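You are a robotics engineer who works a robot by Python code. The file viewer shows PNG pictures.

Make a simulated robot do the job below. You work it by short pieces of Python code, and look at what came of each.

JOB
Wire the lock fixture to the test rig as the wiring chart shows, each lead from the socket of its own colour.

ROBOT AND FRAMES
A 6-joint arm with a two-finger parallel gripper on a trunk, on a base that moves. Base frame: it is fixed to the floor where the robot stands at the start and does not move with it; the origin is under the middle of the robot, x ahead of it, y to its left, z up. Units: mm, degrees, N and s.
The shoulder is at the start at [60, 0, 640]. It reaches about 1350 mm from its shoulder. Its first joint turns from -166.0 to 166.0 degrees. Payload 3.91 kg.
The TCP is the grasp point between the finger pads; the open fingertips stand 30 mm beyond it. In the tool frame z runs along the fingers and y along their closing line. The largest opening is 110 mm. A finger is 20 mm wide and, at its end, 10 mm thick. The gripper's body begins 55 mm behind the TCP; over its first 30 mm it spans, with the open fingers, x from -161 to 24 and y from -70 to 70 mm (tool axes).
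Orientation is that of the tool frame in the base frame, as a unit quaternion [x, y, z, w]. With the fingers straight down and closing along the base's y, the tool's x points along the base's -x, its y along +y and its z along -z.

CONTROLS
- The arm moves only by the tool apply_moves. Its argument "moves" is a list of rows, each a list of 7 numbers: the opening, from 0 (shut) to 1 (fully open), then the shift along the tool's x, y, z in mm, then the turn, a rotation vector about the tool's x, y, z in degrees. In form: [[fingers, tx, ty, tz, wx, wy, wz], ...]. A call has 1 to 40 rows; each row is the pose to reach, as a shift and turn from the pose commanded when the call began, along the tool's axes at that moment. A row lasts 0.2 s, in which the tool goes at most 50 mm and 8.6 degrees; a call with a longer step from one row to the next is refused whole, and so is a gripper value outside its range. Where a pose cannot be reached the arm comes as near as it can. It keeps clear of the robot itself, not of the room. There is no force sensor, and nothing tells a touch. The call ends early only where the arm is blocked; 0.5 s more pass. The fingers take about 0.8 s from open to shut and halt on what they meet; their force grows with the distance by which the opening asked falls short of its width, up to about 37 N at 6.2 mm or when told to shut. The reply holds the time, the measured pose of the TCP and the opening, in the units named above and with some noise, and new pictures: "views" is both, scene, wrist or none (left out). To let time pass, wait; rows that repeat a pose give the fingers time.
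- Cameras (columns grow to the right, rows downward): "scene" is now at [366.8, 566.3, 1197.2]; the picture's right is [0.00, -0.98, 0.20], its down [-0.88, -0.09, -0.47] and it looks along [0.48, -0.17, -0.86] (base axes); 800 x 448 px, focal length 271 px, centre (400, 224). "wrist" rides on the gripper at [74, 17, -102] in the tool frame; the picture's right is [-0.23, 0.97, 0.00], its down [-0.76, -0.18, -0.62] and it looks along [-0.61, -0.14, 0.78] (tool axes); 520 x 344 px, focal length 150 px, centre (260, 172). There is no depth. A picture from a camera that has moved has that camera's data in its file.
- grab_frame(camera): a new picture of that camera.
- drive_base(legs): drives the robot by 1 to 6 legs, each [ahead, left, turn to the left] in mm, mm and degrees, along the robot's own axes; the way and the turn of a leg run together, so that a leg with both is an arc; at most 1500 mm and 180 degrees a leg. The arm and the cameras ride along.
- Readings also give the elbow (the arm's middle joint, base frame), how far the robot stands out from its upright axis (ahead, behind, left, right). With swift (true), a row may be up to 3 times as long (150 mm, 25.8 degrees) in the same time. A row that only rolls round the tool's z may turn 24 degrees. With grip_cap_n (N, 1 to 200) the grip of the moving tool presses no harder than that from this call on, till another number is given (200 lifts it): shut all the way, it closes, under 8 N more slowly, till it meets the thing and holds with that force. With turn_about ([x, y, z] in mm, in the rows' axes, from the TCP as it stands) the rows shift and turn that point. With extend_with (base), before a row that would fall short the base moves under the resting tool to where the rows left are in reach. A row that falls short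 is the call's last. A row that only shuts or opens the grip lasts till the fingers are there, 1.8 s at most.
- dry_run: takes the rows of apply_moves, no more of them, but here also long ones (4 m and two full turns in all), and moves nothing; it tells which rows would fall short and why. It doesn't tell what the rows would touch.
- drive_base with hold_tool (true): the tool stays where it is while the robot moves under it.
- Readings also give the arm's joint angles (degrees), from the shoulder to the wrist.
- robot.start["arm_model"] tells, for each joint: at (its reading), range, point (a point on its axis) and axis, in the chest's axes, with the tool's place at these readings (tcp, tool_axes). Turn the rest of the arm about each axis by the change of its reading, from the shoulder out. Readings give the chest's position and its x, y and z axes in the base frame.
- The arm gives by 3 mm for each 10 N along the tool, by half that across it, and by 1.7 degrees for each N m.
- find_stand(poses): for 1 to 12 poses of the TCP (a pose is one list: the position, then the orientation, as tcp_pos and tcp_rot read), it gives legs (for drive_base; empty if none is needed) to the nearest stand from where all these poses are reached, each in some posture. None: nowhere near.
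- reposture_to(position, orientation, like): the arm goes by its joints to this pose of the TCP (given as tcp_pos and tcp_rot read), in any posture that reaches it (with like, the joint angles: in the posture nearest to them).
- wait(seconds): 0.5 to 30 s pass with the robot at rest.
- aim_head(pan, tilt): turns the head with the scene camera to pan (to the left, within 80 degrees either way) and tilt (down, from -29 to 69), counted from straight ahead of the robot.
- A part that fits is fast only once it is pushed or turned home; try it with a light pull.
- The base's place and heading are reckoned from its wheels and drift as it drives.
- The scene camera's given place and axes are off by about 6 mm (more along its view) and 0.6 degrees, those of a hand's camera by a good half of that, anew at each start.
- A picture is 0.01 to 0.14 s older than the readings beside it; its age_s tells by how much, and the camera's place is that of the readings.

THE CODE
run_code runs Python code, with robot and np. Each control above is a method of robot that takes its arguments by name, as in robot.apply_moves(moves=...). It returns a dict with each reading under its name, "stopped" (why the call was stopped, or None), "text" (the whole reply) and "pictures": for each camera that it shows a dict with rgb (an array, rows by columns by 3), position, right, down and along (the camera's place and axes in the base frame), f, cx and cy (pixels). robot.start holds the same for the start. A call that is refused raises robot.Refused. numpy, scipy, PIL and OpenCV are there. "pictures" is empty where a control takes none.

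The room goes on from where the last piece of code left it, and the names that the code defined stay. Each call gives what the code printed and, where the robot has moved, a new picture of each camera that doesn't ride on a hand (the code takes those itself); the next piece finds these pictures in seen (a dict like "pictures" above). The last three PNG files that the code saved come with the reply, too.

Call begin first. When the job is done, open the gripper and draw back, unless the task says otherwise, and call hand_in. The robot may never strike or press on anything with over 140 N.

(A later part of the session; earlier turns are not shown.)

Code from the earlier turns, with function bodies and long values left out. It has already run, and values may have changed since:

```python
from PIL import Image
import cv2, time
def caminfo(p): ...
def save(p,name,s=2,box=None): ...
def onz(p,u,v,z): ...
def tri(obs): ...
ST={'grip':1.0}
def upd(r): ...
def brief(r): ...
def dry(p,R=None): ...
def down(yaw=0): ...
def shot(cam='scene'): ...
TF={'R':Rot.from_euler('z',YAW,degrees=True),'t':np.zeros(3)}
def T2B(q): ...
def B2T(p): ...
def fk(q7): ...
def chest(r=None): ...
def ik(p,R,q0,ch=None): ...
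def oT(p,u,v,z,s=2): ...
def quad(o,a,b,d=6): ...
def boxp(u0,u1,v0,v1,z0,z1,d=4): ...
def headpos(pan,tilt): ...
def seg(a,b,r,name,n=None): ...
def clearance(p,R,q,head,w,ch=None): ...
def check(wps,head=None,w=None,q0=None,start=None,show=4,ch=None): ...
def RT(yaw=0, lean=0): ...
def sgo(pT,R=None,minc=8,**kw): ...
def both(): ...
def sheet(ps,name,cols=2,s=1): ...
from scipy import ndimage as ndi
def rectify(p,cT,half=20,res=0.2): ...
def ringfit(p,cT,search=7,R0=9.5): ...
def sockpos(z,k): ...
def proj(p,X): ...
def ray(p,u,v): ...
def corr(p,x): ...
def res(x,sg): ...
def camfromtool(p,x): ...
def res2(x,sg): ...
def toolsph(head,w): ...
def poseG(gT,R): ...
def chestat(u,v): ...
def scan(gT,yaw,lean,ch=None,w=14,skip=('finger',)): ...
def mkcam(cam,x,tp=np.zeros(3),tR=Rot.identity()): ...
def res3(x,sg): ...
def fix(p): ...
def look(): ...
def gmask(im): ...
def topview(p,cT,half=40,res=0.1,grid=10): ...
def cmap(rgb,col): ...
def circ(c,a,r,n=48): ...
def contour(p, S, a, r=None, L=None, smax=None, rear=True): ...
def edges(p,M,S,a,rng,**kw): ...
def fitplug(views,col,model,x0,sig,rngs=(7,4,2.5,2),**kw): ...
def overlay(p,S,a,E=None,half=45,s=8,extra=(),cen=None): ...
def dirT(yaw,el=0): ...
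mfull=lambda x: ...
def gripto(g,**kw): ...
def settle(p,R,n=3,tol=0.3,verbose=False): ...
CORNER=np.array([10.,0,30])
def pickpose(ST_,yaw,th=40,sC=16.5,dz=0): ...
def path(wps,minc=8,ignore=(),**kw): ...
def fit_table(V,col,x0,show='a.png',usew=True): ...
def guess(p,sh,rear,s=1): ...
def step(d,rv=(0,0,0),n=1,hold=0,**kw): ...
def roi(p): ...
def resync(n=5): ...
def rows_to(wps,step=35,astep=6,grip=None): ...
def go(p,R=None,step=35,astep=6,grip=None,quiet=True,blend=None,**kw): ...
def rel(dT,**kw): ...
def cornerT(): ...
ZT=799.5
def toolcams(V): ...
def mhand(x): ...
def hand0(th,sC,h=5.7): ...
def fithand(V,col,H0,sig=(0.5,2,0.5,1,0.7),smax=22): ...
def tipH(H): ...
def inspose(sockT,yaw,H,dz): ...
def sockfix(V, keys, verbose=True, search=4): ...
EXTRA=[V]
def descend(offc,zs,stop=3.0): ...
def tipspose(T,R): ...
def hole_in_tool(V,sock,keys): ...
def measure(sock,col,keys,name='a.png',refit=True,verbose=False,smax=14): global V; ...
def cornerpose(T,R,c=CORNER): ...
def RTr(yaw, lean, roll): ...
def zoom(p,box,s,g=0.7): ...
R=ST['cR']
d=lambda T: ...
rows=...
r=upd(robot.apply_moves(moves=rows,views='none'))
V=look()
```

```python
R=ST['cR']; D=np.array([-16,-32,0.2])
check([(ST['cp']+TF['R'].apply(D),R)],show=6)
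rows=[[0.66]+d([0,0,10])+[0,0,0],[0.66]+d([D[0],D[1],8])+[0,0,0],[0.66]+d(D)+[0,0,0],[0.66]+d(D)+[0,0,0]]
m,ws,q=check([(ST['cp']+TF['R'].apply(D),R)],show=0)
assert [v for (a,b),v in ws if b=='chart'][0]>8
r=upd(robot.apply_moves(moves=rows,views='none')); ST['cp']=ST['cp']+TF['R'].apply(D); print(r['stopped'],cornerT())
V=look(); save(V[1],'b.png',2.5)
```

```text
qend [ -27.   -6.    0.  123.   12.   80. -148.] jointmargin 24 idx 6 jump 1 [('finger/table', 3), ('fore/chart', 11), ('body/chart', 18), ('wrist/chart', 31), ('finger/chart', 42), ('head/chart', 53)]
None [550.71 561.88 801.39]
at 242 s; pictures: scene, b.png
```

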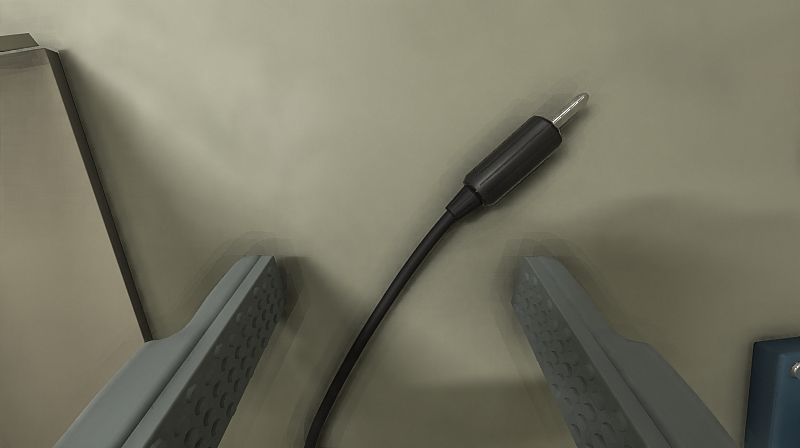

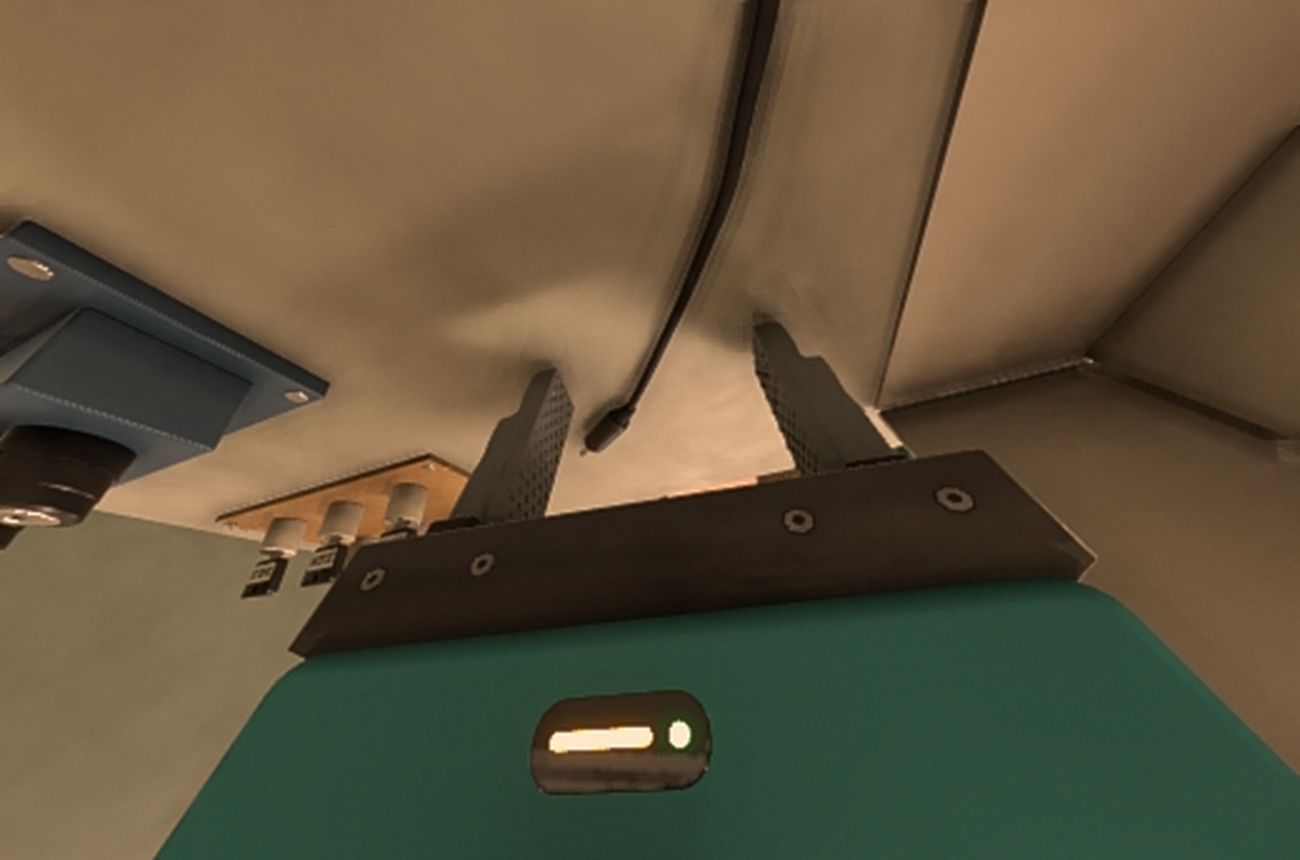

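```python
V=look()
b1=fit_table(V,'black',guess(V[0],(545,128),(478,192)),'a.png')
p,R=pickpose(b1,b1[2],84,sC=24,dz=0.8)
go(*cornerpose([545,578,800.8],RT(160,12)),step=5,astep=3,blend=0.1)
path([(p,R)],ignore=('finger',),step=5,astep=3,blend=0.1); print(cornerT())
gripto(0.3)
V=look()
```

```text
plug [502.96 612.12 124.3  805.58] 68 60 0.36
qend [-37. -13. 129.   7.  65. -90.] margin 18 [('wcam/chart', 8), ('body/chart', 23), ('head/keys', 35), ('fore/chart', 40)]
Traceback (most recent call last):
  File "code60", line 6, in <module>
    path([(p,R)],ignore=('finger',),step=5,astep=3,blend=0.1); print(cornerT())
    ~~~~^^^^^^^^^^^^^^^^^^^^^^^^^^^^^^^^^^^^^^^^^^^^^^^^^^^^^
  File "code23", line 26, in path
    if m<0.5 or ws[0][1]<minc: raise Exception('unsafe')
                               ^^^^^^^^^^^^^^^^^^^^^^^^^
Exception: unsafe
at 244 s; pictures: scene, a.png
```

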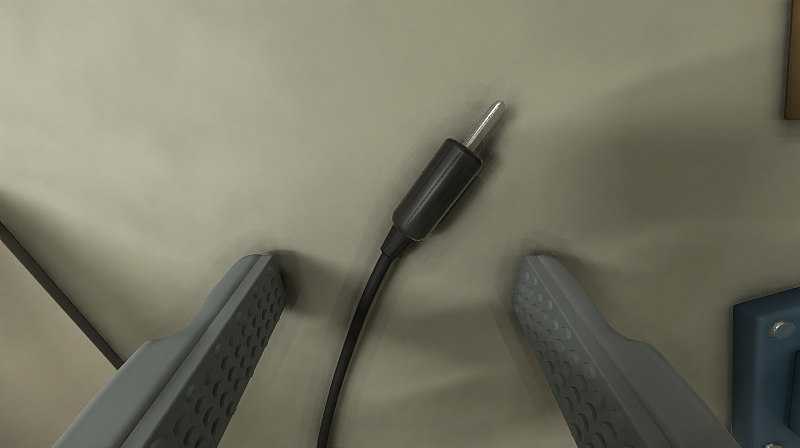

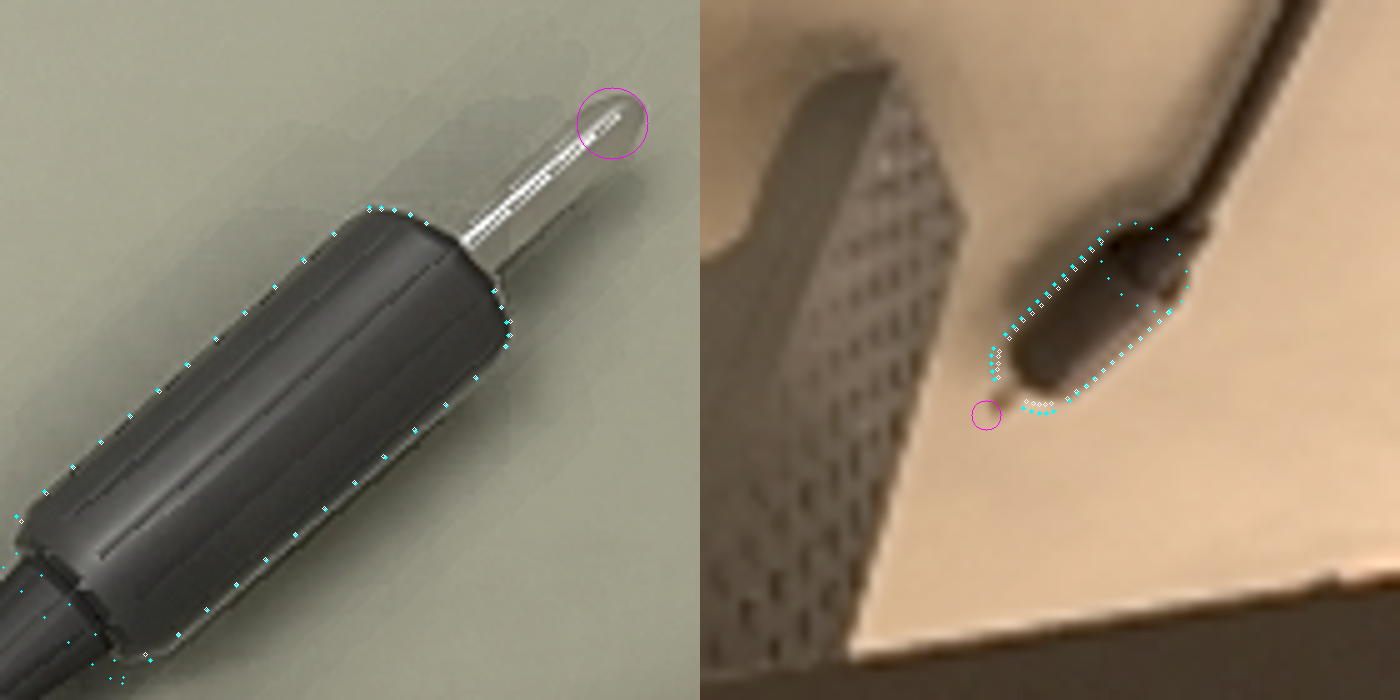

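```python
for u,v in ((490,590),(490,610),(520,610),(480,600)):
    for yaw in (165,175,185):
        print(u,v,yaw,scan(np.array([u,v,805.]),yaw,48,w=18))
c=np.array(b1[:2])-14*np.array([np.cos(np.radians(b1[2])),np.sin(np.radians(b1[2]))])
R=RT(142,2)
path([tipspose([c[0],c[1],800.7],R)],ignore=('finger',),step=5,astep=3,blend=0.1); print(cornerT())
gripto(0.3)
V=look()
```

```text
490 590 165 q[-25, -1, 125, 29, 96, -147] m19 fore/chart -10 wcam/table 22 body/chart 32 wcam/chart 37
490 590 175 q[-28, 1, 123, 24, 98, -153] m17 fore/chart 8 wcam/table 22 body/chart 47 body/table 49
490 590 185 q[-30, 2, 122, 19, 101, -159] m13 wcam/table 22 fore/chart 30 body/blue 34 body/table 49
490 610 165 q[-27, 0, 124, 30, 95, -146] m20 fore/chart 2 wcam/table 22 body/blue 43 body/table 49
490 610 175 q[-29, 1, 122, 25, 98, -151] m17 wcam/table 22 fore/chart 23 body/blue 31 body/keys 46
490 610 185 q[-32, 3, 121, 20, 100, -157] m15 body/blue 15 wcam/table 22 body/keys 34 wrist/blue 42
520 610 165 q[-26, 2, 121, 29, 96, -147] m19 fore/chart -4 wcam/table 22 wcam/lockbox 29 body/blue 38
520 610 175 q[-28, 4, 120, 24, 99, -152] m16 fore/chart 16 wcam/table 22 wcam/lockbox 24 body/blue 26
520 610 185 q[-30, 5, 118, 19, 101, -158] m14 body/blue 12 wcam/lockbox 21 wcam/table 22 fore/chart 36
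480 600 165 q[-26, -1, 125, 30, 95, -146] m20 fore/chart -1 wcam/table 22 body/chart 36 wcam/chart 45
480 600 175 q[-29, 0, 124, 25, 98, -152] m17 fore/chart 18 wcam/table 22 body/blue 42 body/table 49
480 600 185 q[-32, 2, 122, 20, 100, -157] m15 wcam/table 22 body/blue 27 fore/chart 40 body/keys 40
qend [ -39.  -13.  128.    2.   65. -104.] margin 19 [('wcam/chart', 28), ('body/chart', 29), ('head/keys', 35), ('wrist/chart', 50)]
[517.   594.09 799.69]
at 247 s; pictures: scene
```

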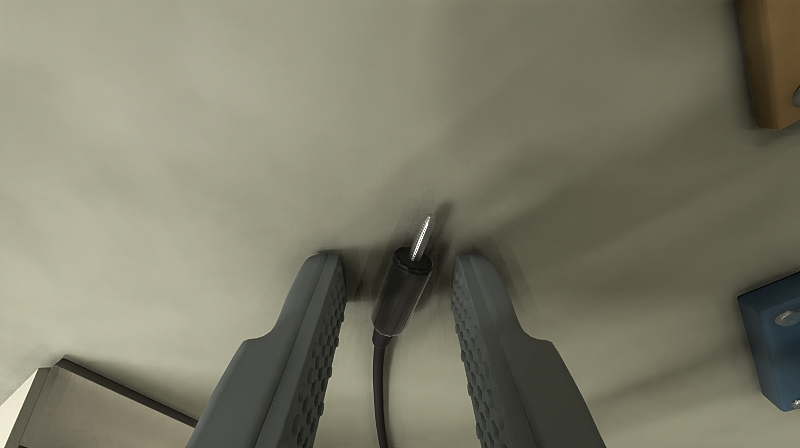

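```python
gripto(0.0); print(ST['w'])
rel([0,0,3],blend=0)
R=RT(177,2)
path([tipspose([517,612,803.7],R)],ignore=('finger',),step=5,astep=4,blend=0.1)
go(*tipspose([517,612,800.5],R),blend=0)
gripto(0.16)
V=look(); b1=fit_table(V,'black',[503,612.7,177],'a.png',usew=False)
TH=42
path([pickpose([503,612.7],177,70,sC=20,dz=0.8),pickpose([503,612.7],177,TH,sC=17,dz=0.8)],ignore=('finger',),step=5,astep=3,blend=0.1); print(cornerT())
V=look()
```

```text
10.3
qend [ -40.  -11.  127.    1.   66. -138.] margin 19 [('head/keys', 37), ('wcam/chart', 40), ('body/keys', 42), ('body/chart', 57)]
plug [496.02 613.   179.08 815.72] 20 12 0.6
qend [ -29.    4.  119.   23.   99. -153.] margin 16 [('fore/chart', 22), ('body/blue', 23), ('wcam/table', 23), ('wcam/lockbox', 25)]
[520.57 612.87 800.51]
at 258 s; pictures: scene, a.png
```

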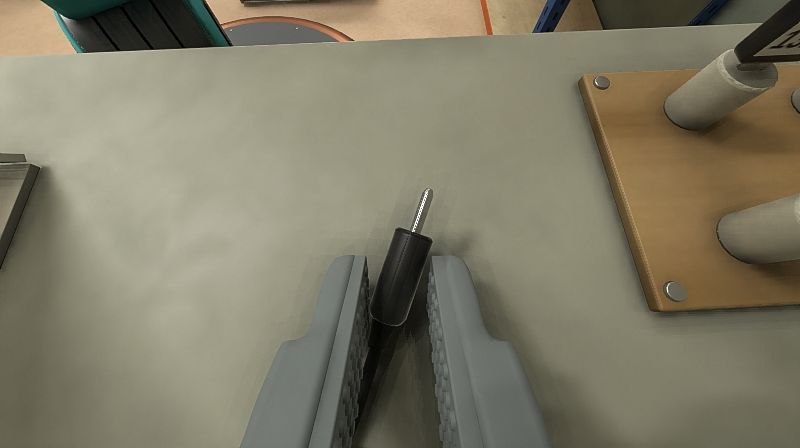

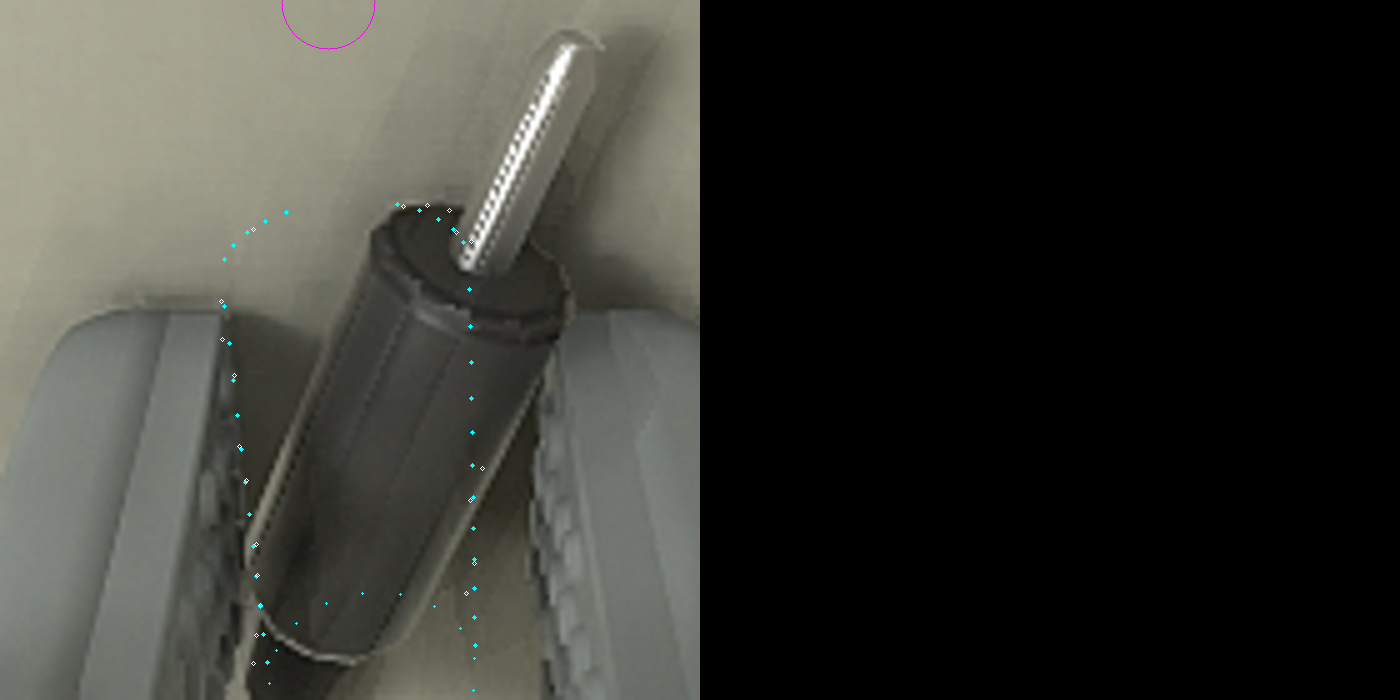

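```python
b1=fit_table(V,'black',guess(V[0],(413,233),(386,320)),None,usew=False)
c=np.array(b1[:2])-17*np.array([np.cos(np.radians(b1[2])),np.sin(np.radians(b1[2]))]); print(c)
R=RT(175,90-TH)
path([cornerpose([c[0],c[1],ZT+0.4],R)],ignore=('finger',),step=3,blend=0)
go(*cornerpose([c[0],c[1],ZT-0.2],R),blend=0); print(cornerT())
gripto(0.0); print(ST['w'],cornerT())
rel([0,0,12],step=6)
V=look()
H,inf,T=fithand(V,'black',hand0(TH,17),sig=(0.8,2,0.8,1,0.7)); print(H,hand0(TH,17),inf['n'],inf['inl'],inf['med'])
def showhand(T,H,inf=None,name='a.png'):
    S,a,_=mhand(H); sheet([overlay(T[0],S,a,inf and inf['E'][0],half=90,s=4),overlay(T[1],S,a,half=30,s=12)],name)
showhand(T,H,inf)
```

```text
plug [500.7  620.39 156.01 812.96] 32 21 0.34
[516.24 613.48]
qend [ -28.    4.  120.   25.   98. -152.] margin 17 [('fore/chart', 20), ('wcam/table', 23), ('body/blue', 24), ('wcam/lockbox', 29)]
[514.99 613.83 799.68]
10.6 [515.37 613.5  799.61]
[-11.36  -1.34  29.94  18.11  -2.49] [-5.61  0.   38.82 42.    0.  ] 28 23 0.15
at 262 s; pictures: scene, a.png
```

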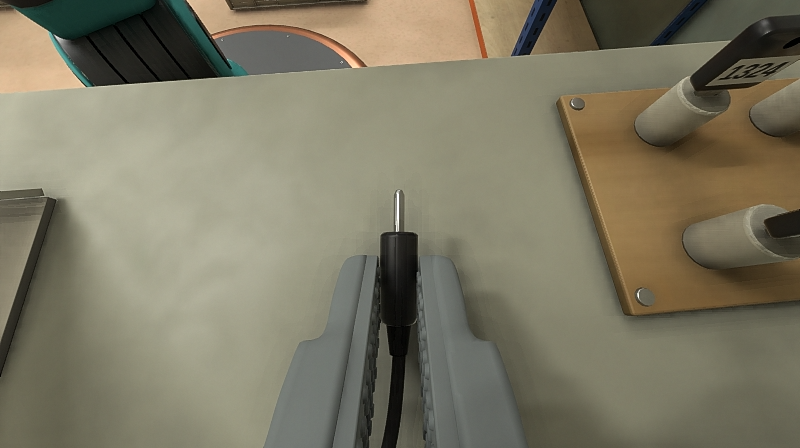

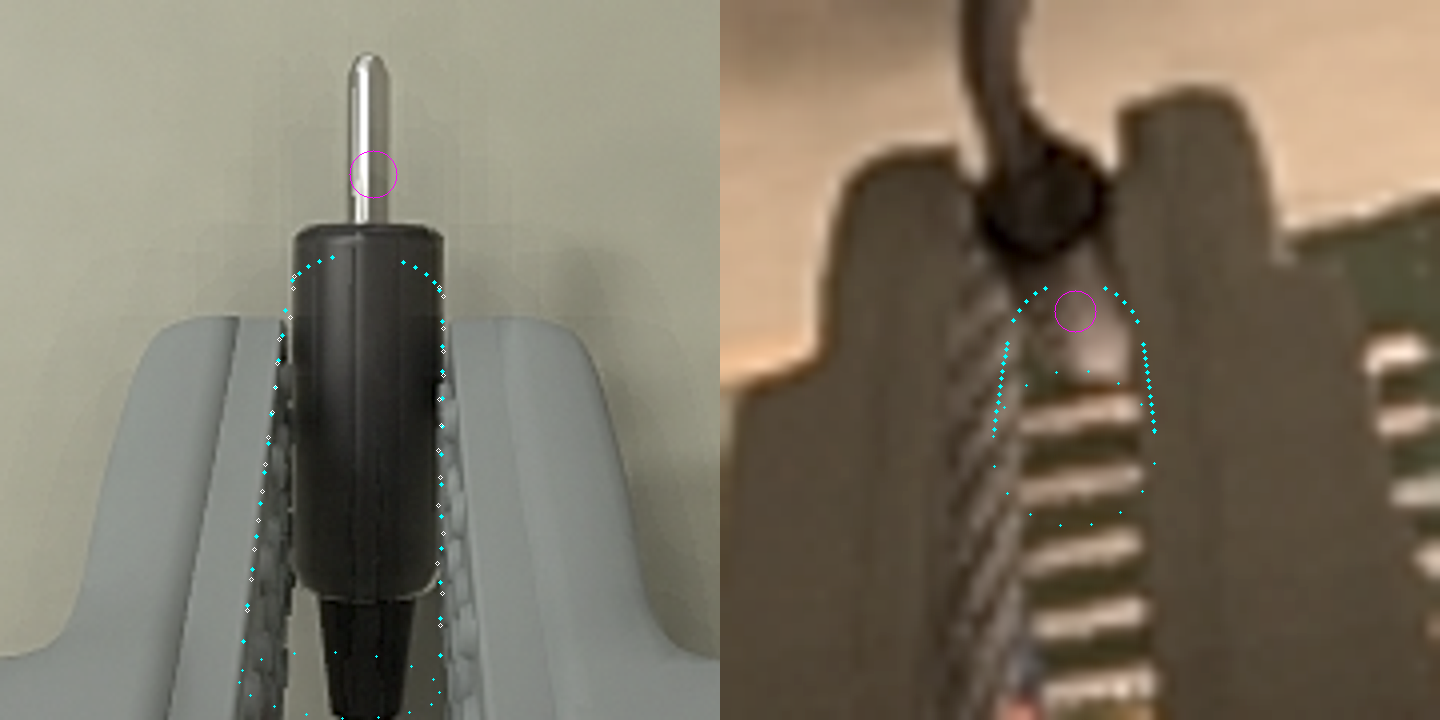

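```python
PROF=dict(pin=15.0,rp=1.85,r=5.7,sb=25.3,L=27.0,rL=4.6,r1=3.9,r2=2.9,s2=35.8)
def outline(p,S,a,pf=None):
    pf=pf or PROF; o=np.array(p['position']); d=o-S; ax=d@a; dp=d-ax*a; D=np.linalg.norm(dp); e1=dp/D; e2=np.cross(a,e1); P=[];Tn=[];tag=[]
    def side(s,r,t):
        al=np.arccos(min(r/D,.999))
        for sg in(-1,1): P.append(S-a*s+r*(np.cos(al)*e1+sg*np.sin(al)*e2)); Tn.append(a); tag.append(t)
    def arc(s,r,ths,t):
        for th in ths: P.append(S-a*s+r*(np.cos(th)*e1+np.sin(th)*e2)); Tn.append(-np.sin(th)*e1+np.cos(th)*e2); tag.append(t)
    if p['cam']=='scene':
        for s in np.linspace(-12,-4,5): side(s,pf['rp'],'pin')
        c=S+a*(pf['pin']-pf['rp']); w=(o-c)/np.linalg.norm(o-c); f1=a-w*(a@w); f1/=np.linalg.norm(f1); f2=np.cross(w,f1)
        for th in np.linspace(-.5,.5,7): P.append(c+pf['rp']*(np.cos(th)*f1+np.sin(th)*f2)); Tn.append(-np.sin(th)*f1+np.cos(th)*f2); tag.append('tip')
        for s in np.linspace(1.5,24,14): side(s,pf['r'],'body')
        arc(0.3,pf['r']-0.3,np.r_[np.linspace(-1,-.4,4),np.linspace(.4,1,4)],'sh')
        arc(pf['L'],pf['r1'],np.linspace(-.9,.9,7),'rear')
        for s in np.linspace(29,35,3): side(s,pf['r1']+(pf['r2']-pf['r1'])*(s-pf['L'])/(pf['s2']-pf['L']),'rel')
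        arc(pf['s2'],pf['r2'],np.linspace(-.9,.9,5),'end')
    else:
        for s in np.linspace(1.5,24,8): side(s,pf['r'],'body')
        arc(0.4,pf['r'],np.linspace(-1.1,1.1,9),'sh')
        arc(pf['sb'],pf['r'],np.linspace(0,2*np.pi,18,endpoint=False),'rear')
    return np.array(P),np.array(Tn),tag
def gradmaps(p,sg):
    im=np.log(p['rgb'].astype(np.float32)+25)
    return [np.dstack([ndi.gaussian_filter(im[...,c],sg,order=o) for c in range(3)])*sg for o in((0,1),(1,0))]
def score(p,Gm,S,a,pf=None):
    P,Tn,tag=outline(p,S,a,pf); uv=proj(p,P); t=proj(p,P+.1*Tn)-uv; t/=np.linalg.norm(t,axis=1)[:,None]
    xs=(uv[:,0]-.5).astype(np.float32)[None]; ys=(uv[:,1]-.5).astype(np.float32)[None]
    gx=cv2.remap(Gm[0],xs,ys,cv2.INTER_LINEAR)[0]; gy=cv2.remap(Gm[1],xs,ys,cv2.INTER_LINEAR)[0]
    gn=np.linalg.norm(-gx*t[:,1:]+gy*t[:,:1],axis=1); gt=np.linalg.norm(gx*t[:,:1]+gy*t[:,1:],axis=1)
    return np.sqrt(np.maximum(gn-0.5*gt,0)+0.004).sum()
from scipy.optimize import differential_evolution,minimize
def gfit(V,H0,span=(7,3,7,14),pw=0.0,seed=0):
    T=toolcams(V); H0=np.array(H0,float); x=None
    GM=[gradmaps(p,1.0) for p in T]
    def cost(y):
        S,a,_=mhand([y[0],y[1],y[2],y[3],0]); return -sum(score(p,g,S,a) for p,g in zip(T,GM))+pw*(((y-H0[:4])/span)**2).sum()
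    f=differential_evolution(cost,[(h-s,h+s) for h,s in zip(H0,span)],popsize=14,maxiter=45,seed=seed,tol=1e-4,polish=False,x0=H0[:4])
    f=minimize(cost,f.x,method='Nelder-Mead',options=dict(xatol=.02,fatol=1e-3))
    return np.r_[f.x,0],-f.fun,T
def ov2(p,S,a,half,s,extra=(),cen=None):
    c=np.round(proj(p,S-a*10) if cen is None else cen).astype(int); x0,y0=c[0]-half,c[1]-half
    im=zoom(p,(x0,y0,x0+2*half,y0+2*half),s); f=lambda uv:tuple(np.round((uv-[x0,y0])*s).astype(int).tolist())
    for q in proj(p,outline(p,S,a)[0]): cv2.circle(im,f(q),2,(0,255,255),-1)
    for q in extra: cv2.drawMarker(im,f(proj(p,q)),(255,128,0),cv2.MARKER_CROSS,14,1)
    return im
def showhand(T,H,name='a.png'):
    S,a,_=mhand(H); sheet([ov2(T[0],S,a,100,4),ov2(T[1],S,a,25,16)],name)
t0=time.time()
for seed in (0,1): Hg,sc,T=gfit(V,hand0(46,21),seed=seed); print(Hg,sc,time.time()-t0)
showhand(T,Hg)
H1,sc,T1_=gfit(EXTRA[0],hand0(46,17.5)); print(H1,sc); showhand(T1_,H1,'b.png')
```

```text
[-10.5   -1.44  41.17  45.71   0.  ] 52.109636859549724 10.420574426651001
[-6.8  -1.55 45.22 32.47  0.  ] 52.73432536780848 22.72515296936035
[-5.4  -1.44 38.74 42.81  0.  ] 58.56375388480841
at 262 s; pictures: a.png, b.png
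```

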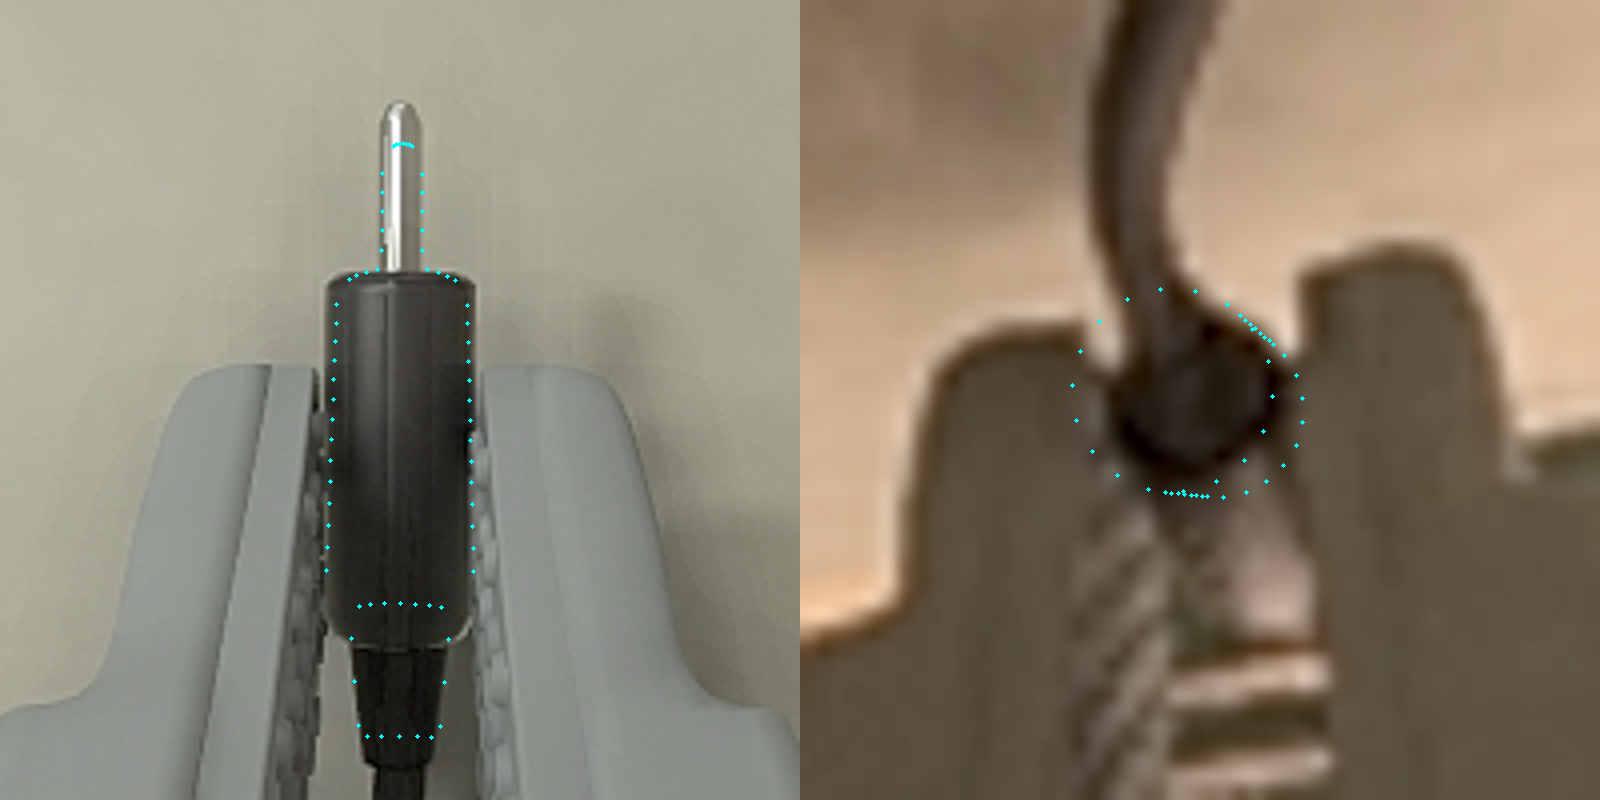

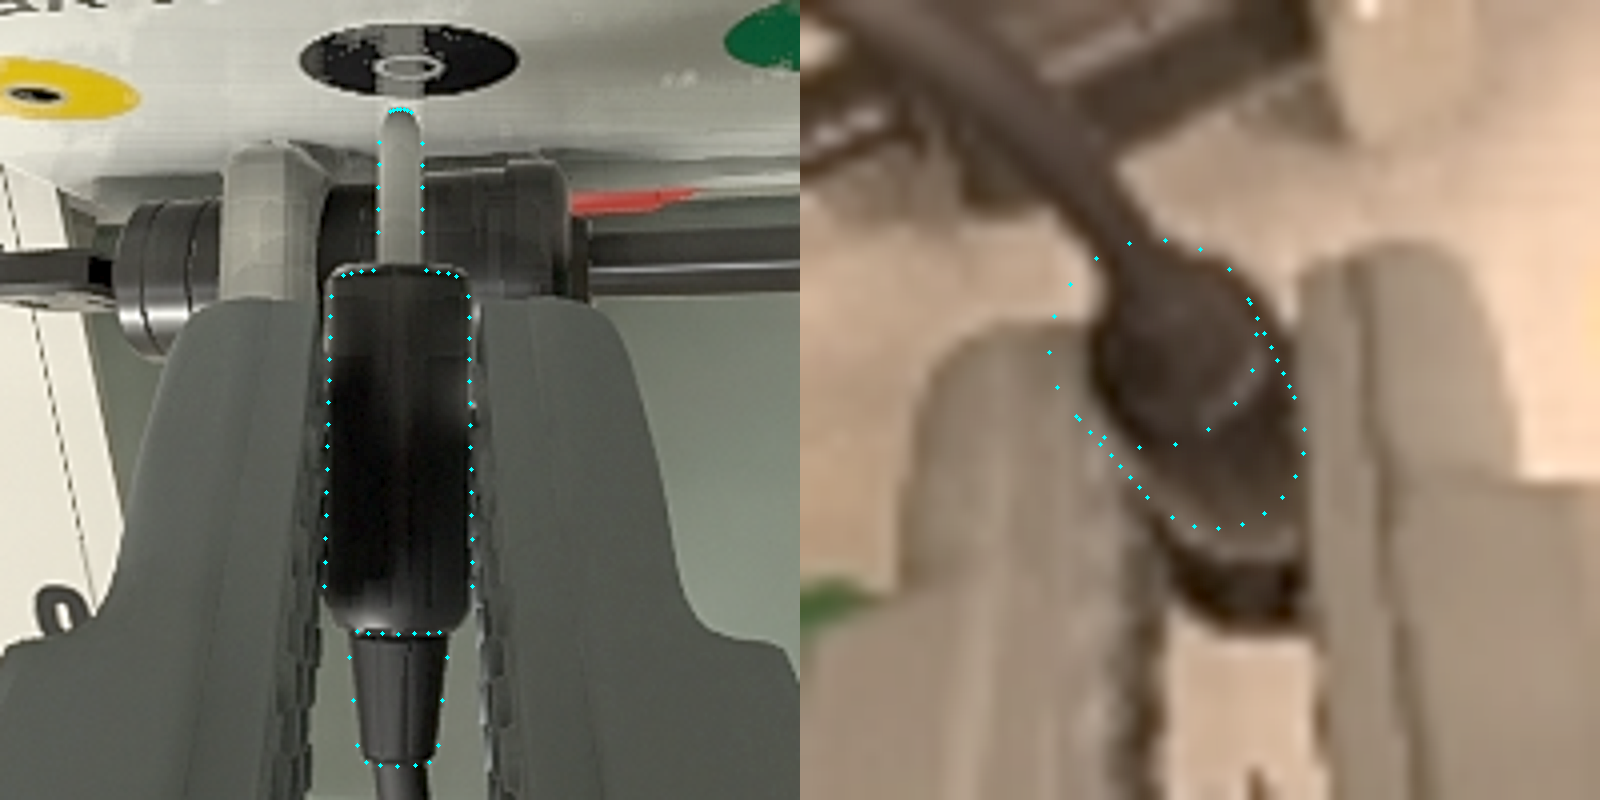

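```python
R=ST['cR']
go(*cornerpose([512,613,ZT+0.3],R),step=5,blend=0)
gripto(0.26)
V=look()
```

```text
at 264 s; pictures: scene
```

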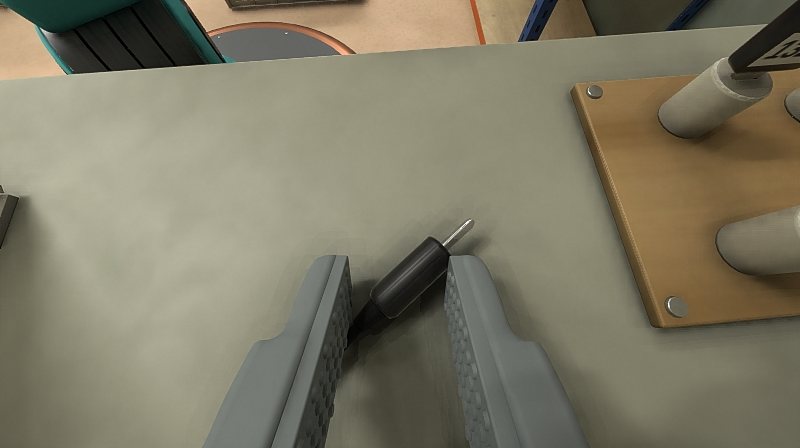

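```python
g=guess(V[0],(440,247),(385,305)); c=np.array(g[:2])-14*np.array([np.cos(np.radians(g[2])),np.sin(np.radians(g[2]))]); print(g,c)
go(*cornerpose([c[0]+1,c[1],ZT+2.8],R),step=3,blend=0); print(cornerT())
for gg in (0.21,0.17,0.135): gripto(gg)
gripto(0.0,grip_cap_n=3); print(ST['w'])
V1=look()
go(*cornerpose([c[0]+1,c[1],ZT-0.5],R),step=1.5,blend=0); print(cornerT())
V=look()
sheet([zoom(V1[0],(320,170,480,380),3.8),zoom(V1[1],(240,120,290,185),12),zoom(V[0],(320,170,480,380),3.8),zoom(V[1],(240,120,290,185),12)],'a.png')
```

```text
[np.float64(494.9190710864628), np.float64(631.2954268863436), np.float64(130.78283299955453)] [504.06 620.69]
[505.38 620.71 803.38]
13.9
[505.42 621.59 802.24]
at 269 s; pictures: scene, a.png
```

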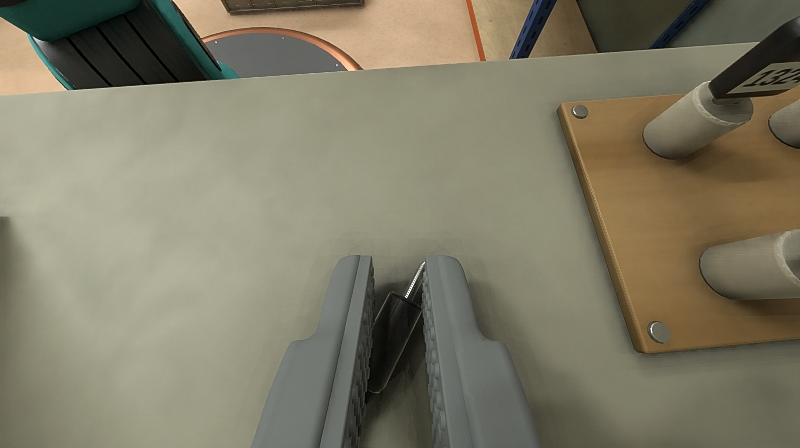

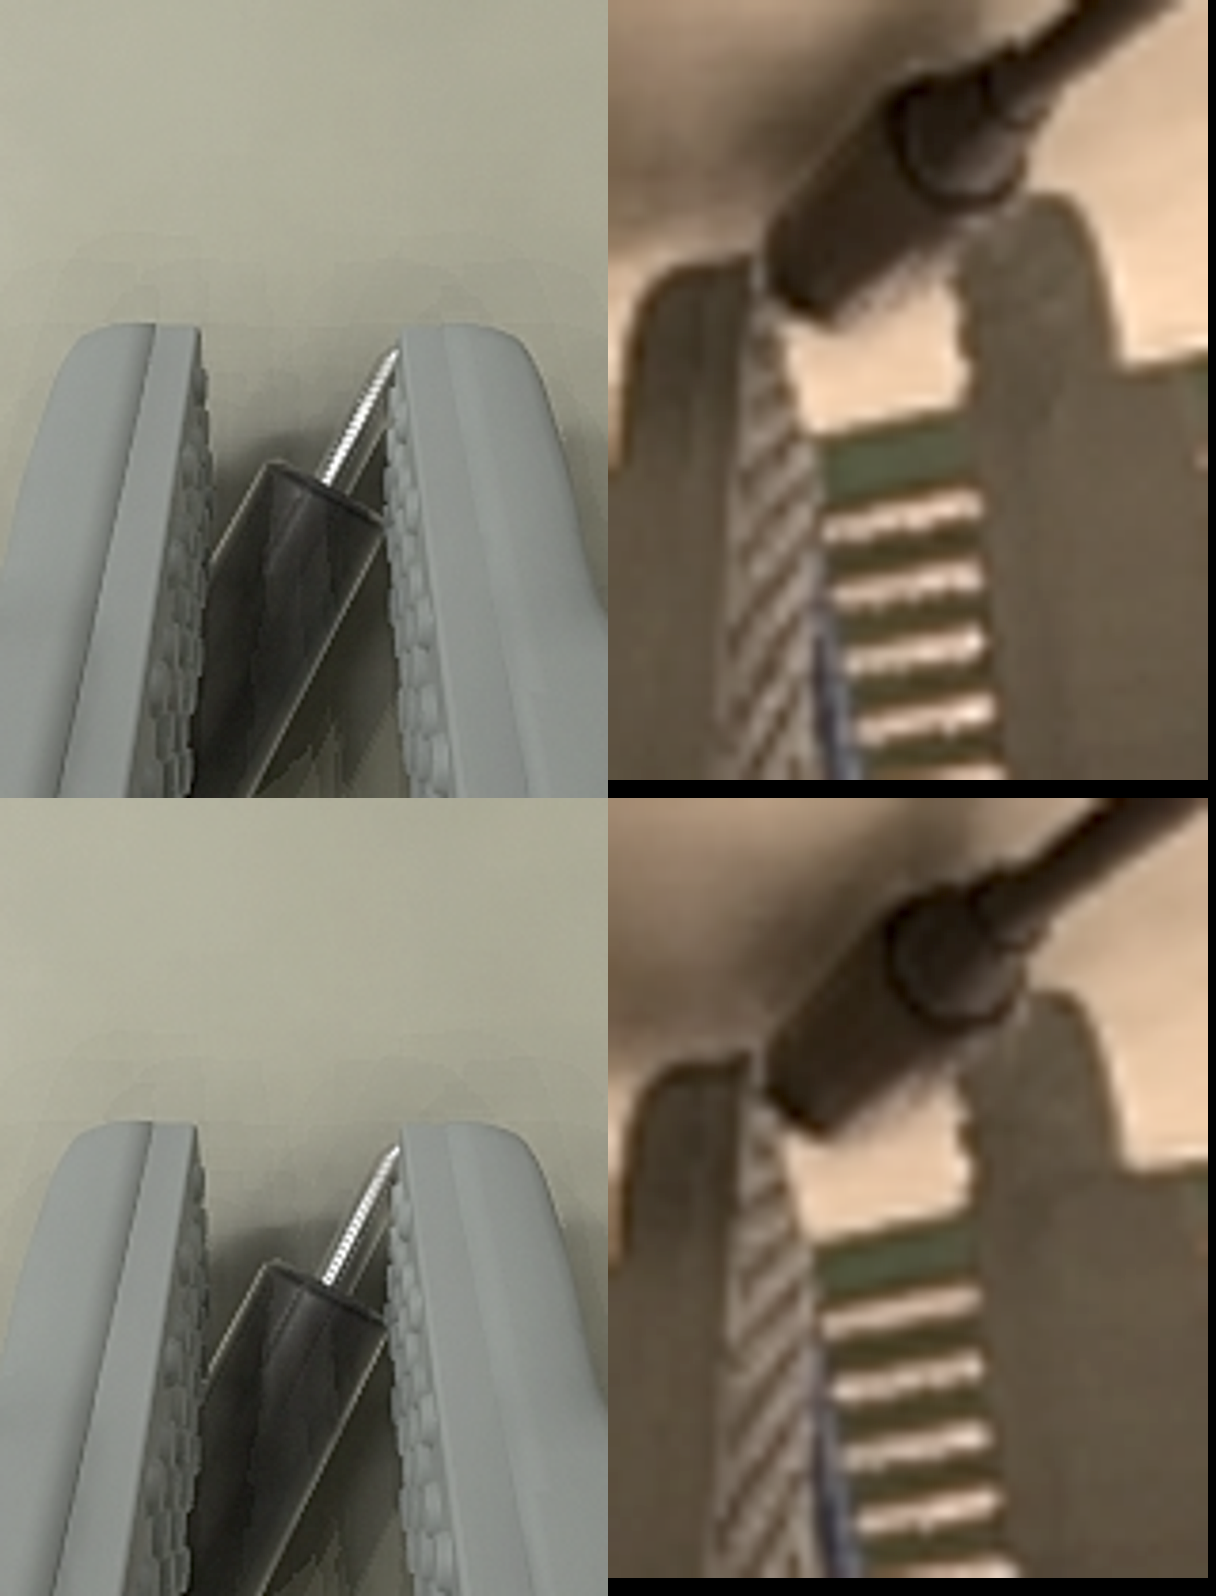

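```python
go(*cornerpose([c[0]+1,c[1],ZT+1.5],R),blend=0)
gripto(0.25,grip_cap_n=200)
go(*cornerpose([c[0]+10,c[1]-7,ZT+0.3],R),step=3,blend=0); print(cornerT())
V=look(); save(V[1],'b.png',2.5)
```

```text
[512.96 612.81 799.11]
at 272 s; pictures: scene, b.png
```

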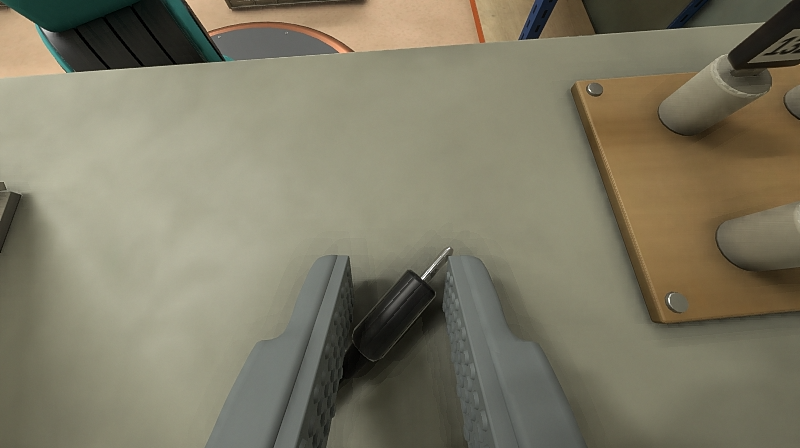

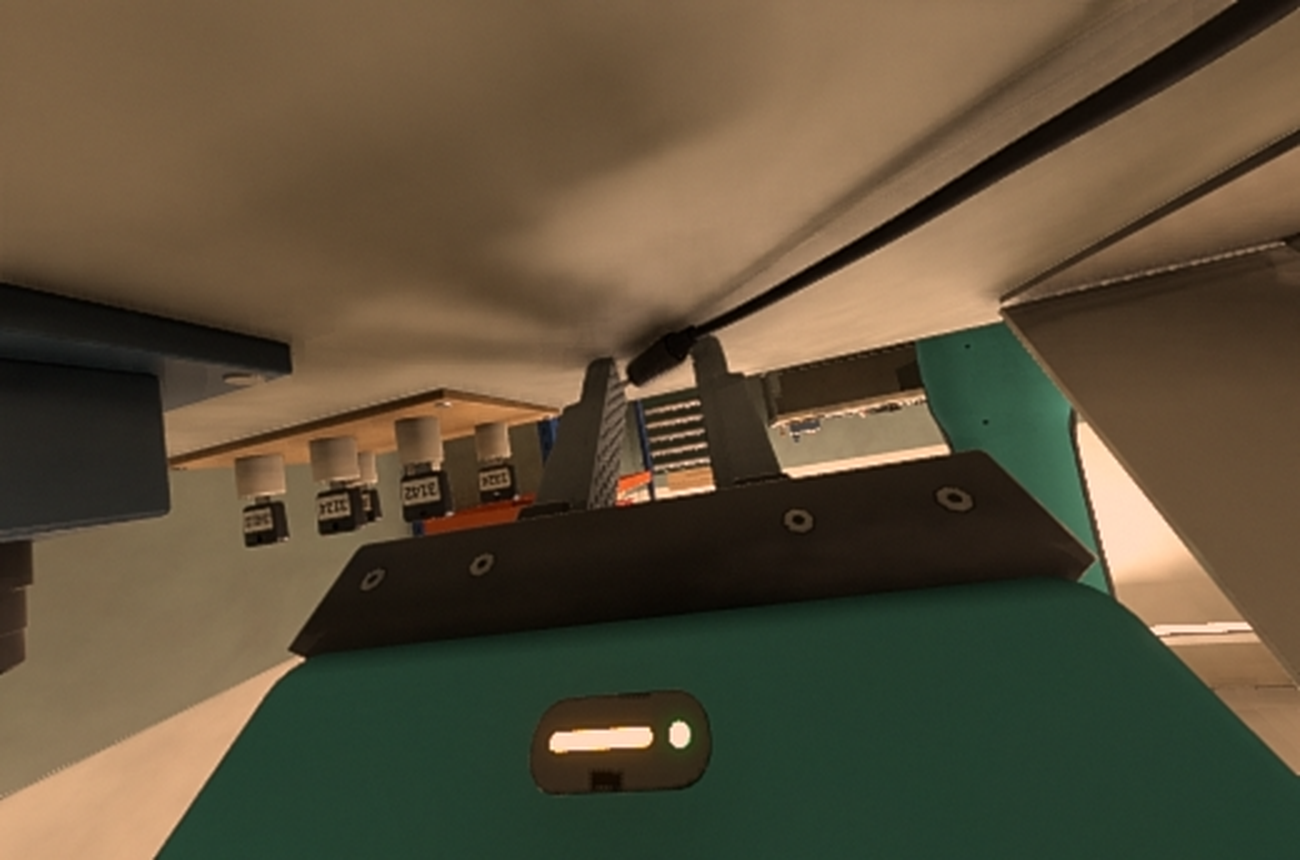

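```python
b1=fit_table(V,'black',guess(V[0],(420,283),(365,348)),None)
c=np.array(b1[:2])-15*np.array([np.cos(np.radians(b1[2])),np.sin(np.radians(b1[2]))]); print(c)
R=RT(172,48)
path([cornerpose([c[0]+0.5,c[1]+1.5,ZT+0.2],R)],ignore=('finger',),step=3,blend=0)
go(*cornerpose([c[0]+0.5,c[1]+1.5,ZT-0.3],R),blend=0); print(cornerT())
V1=look()
gripto(0.0); print(ST['w'])
V=look()
sheet([zoom(V1[0],(320,170,480,380),3.8),zoom(V1[1],(240,120,290,185),12),zoom(V[0],(320,170,480,380),3.8),zoom(V[1],(240,120,290,185),12)],'a.png')
```

```text
plug [507.15 622.14 132.27 805.5 ] 62 45 0.29
[517.24 611.04]
qend [ -28.    3.  120.   26.   98. -150.] margin 17 [('fore/chart', 13), ('wcam/table', 22), ('body/blue', 27), ('wcam/lockbox', 28)]
[517.71 613.73 800.17]
10.5
at 275 s; pictures: scene, a.png
```

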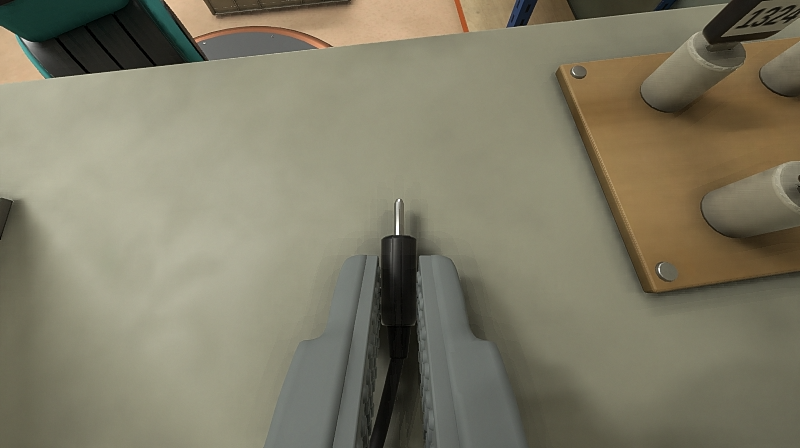

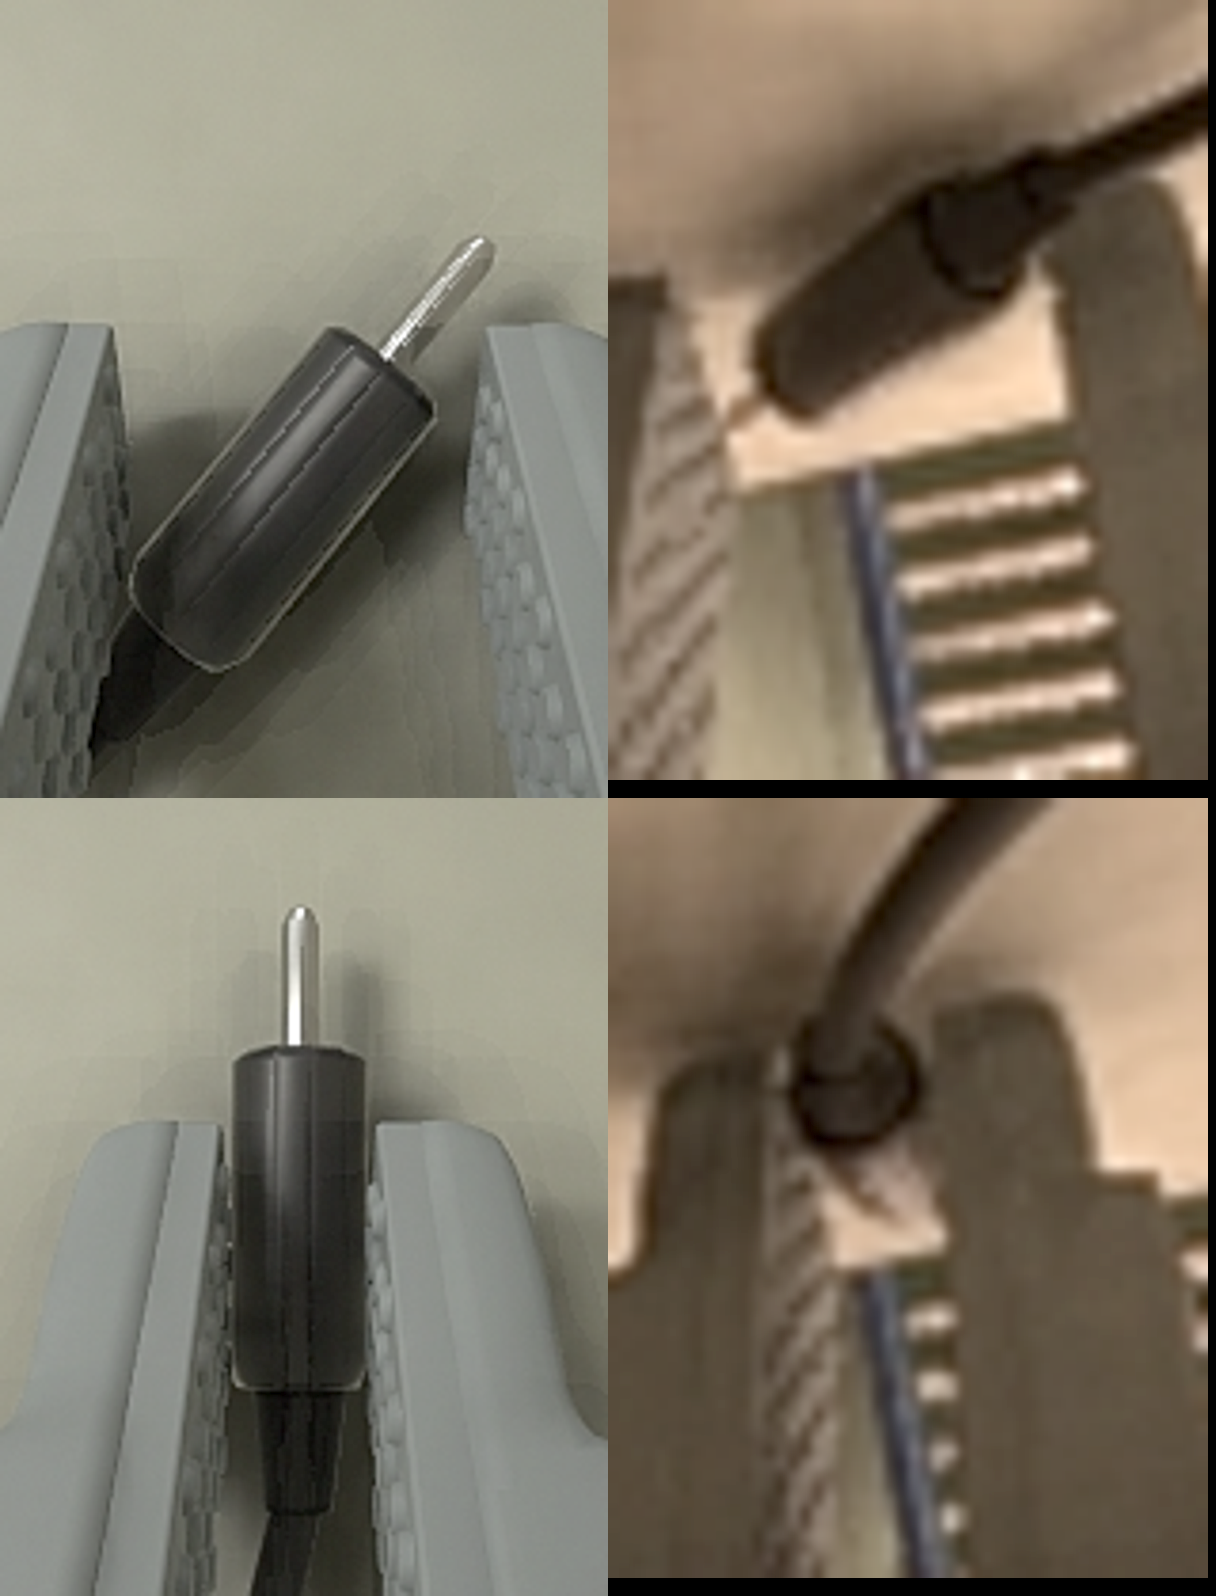

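```python
def fit_sy(V,th,h=5.7,s0=18,span=7):
    T=toolcams(V); GM=gradmaps(T[0],0.9); best=None
    def mk(s,y): H=hand0(th,s,h); H[1]=y; return H
    def c(z): S,a,_=mhand(mk(*z)); return -score(T[0],GM,S,a)
    L=[(c((s,y)),s,y) for s in np.arange(s0-span,s0+span,0.5) for y in np.arange(-2.5,2.6,0.5)]
    f=minimize(c,min(L)[1:],method='Nelder-Mead',options=dict(xatol=.02,fatol=1e-3,initial_simplex=np.array(min(L)[1:])+np.array([[0,0],[.3,0],[0,.3]])))
    return mk(*f.x),f.x[0],-f.fun,T
path([cornerpose([530,605,830],RT(172,40))],ignore=('finger',),step=8)
V=look()
for th in (39,42,45,48):
    for h in (5.7,6.7): print(th,h,fit_sy(V,th,h,20,3)[:3])
H,s_,sc,T=fit_sy(V,42.5,5.7,20,3); showhand(T,H)
Hr,s_,sc,Tr=fit_sy(EXTRA[0],46,5.7,17,3); print(Hr,s_,sc); showhand(Tr,Hr,'b.png')
```

```text
qend [ -28.   -0.  118.   22.   96. -148.] margin 18 [('fore/chart', 16), ('wcam/lockbox', 31), ('body/blue', 33), ('wcam/table', 48)]
39 5.7 (array([-7.42, -1.5 , 42.46, 39.  ,  0.  ]), np.float64(20.649495187491443), np.float64(39.34972188034377))
39 6.7 (array([-8.03, -1.46, 41.62, 39.  ,  0.  ]), np.float64(20.3766179561615), np.float64(40.296259316961745))
42 5.7 (array([-8.13, -1.46, 41.61, 42.  ,  0.  ]), np.float64(20.759832760691655), np.float64(40.491304008287905))
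42 6.7 (array([-8.76, -1.45, 40.82, 42.  ,  0.  ]), np.float64(20.596309464075603), np.float64(40.581586461947666))
45 5.7 (array([-8.99, -1.45, 40.93, 45.  ,  0.  ]), np.float64(21.152359977364544), np.float64(39.82072890848929))
45 6.7 (array([-9.56, -1.46, 40.08, 45.  ,  0.  ]), np.float64(20.96196364089847), np.float64(39.6749734365268))
48 5.7 (array([-9.76, -1.46, 40.13, 48.  ,  0.  ]), np.float64(21.463460436725295), np.float64(39.293424294177846))
48 6.7 (array([-10.31,  -1.45,  39.27,  48.  ,   0.  ]), np.float64(21.295234656333925), np.float64(38.636535374537104))
[-6.41 -1.42 37.93 46.    0.  ] 17.314972407533787 36.15739255307033
at 277 s; pictures: scene, a.png, b.png
```

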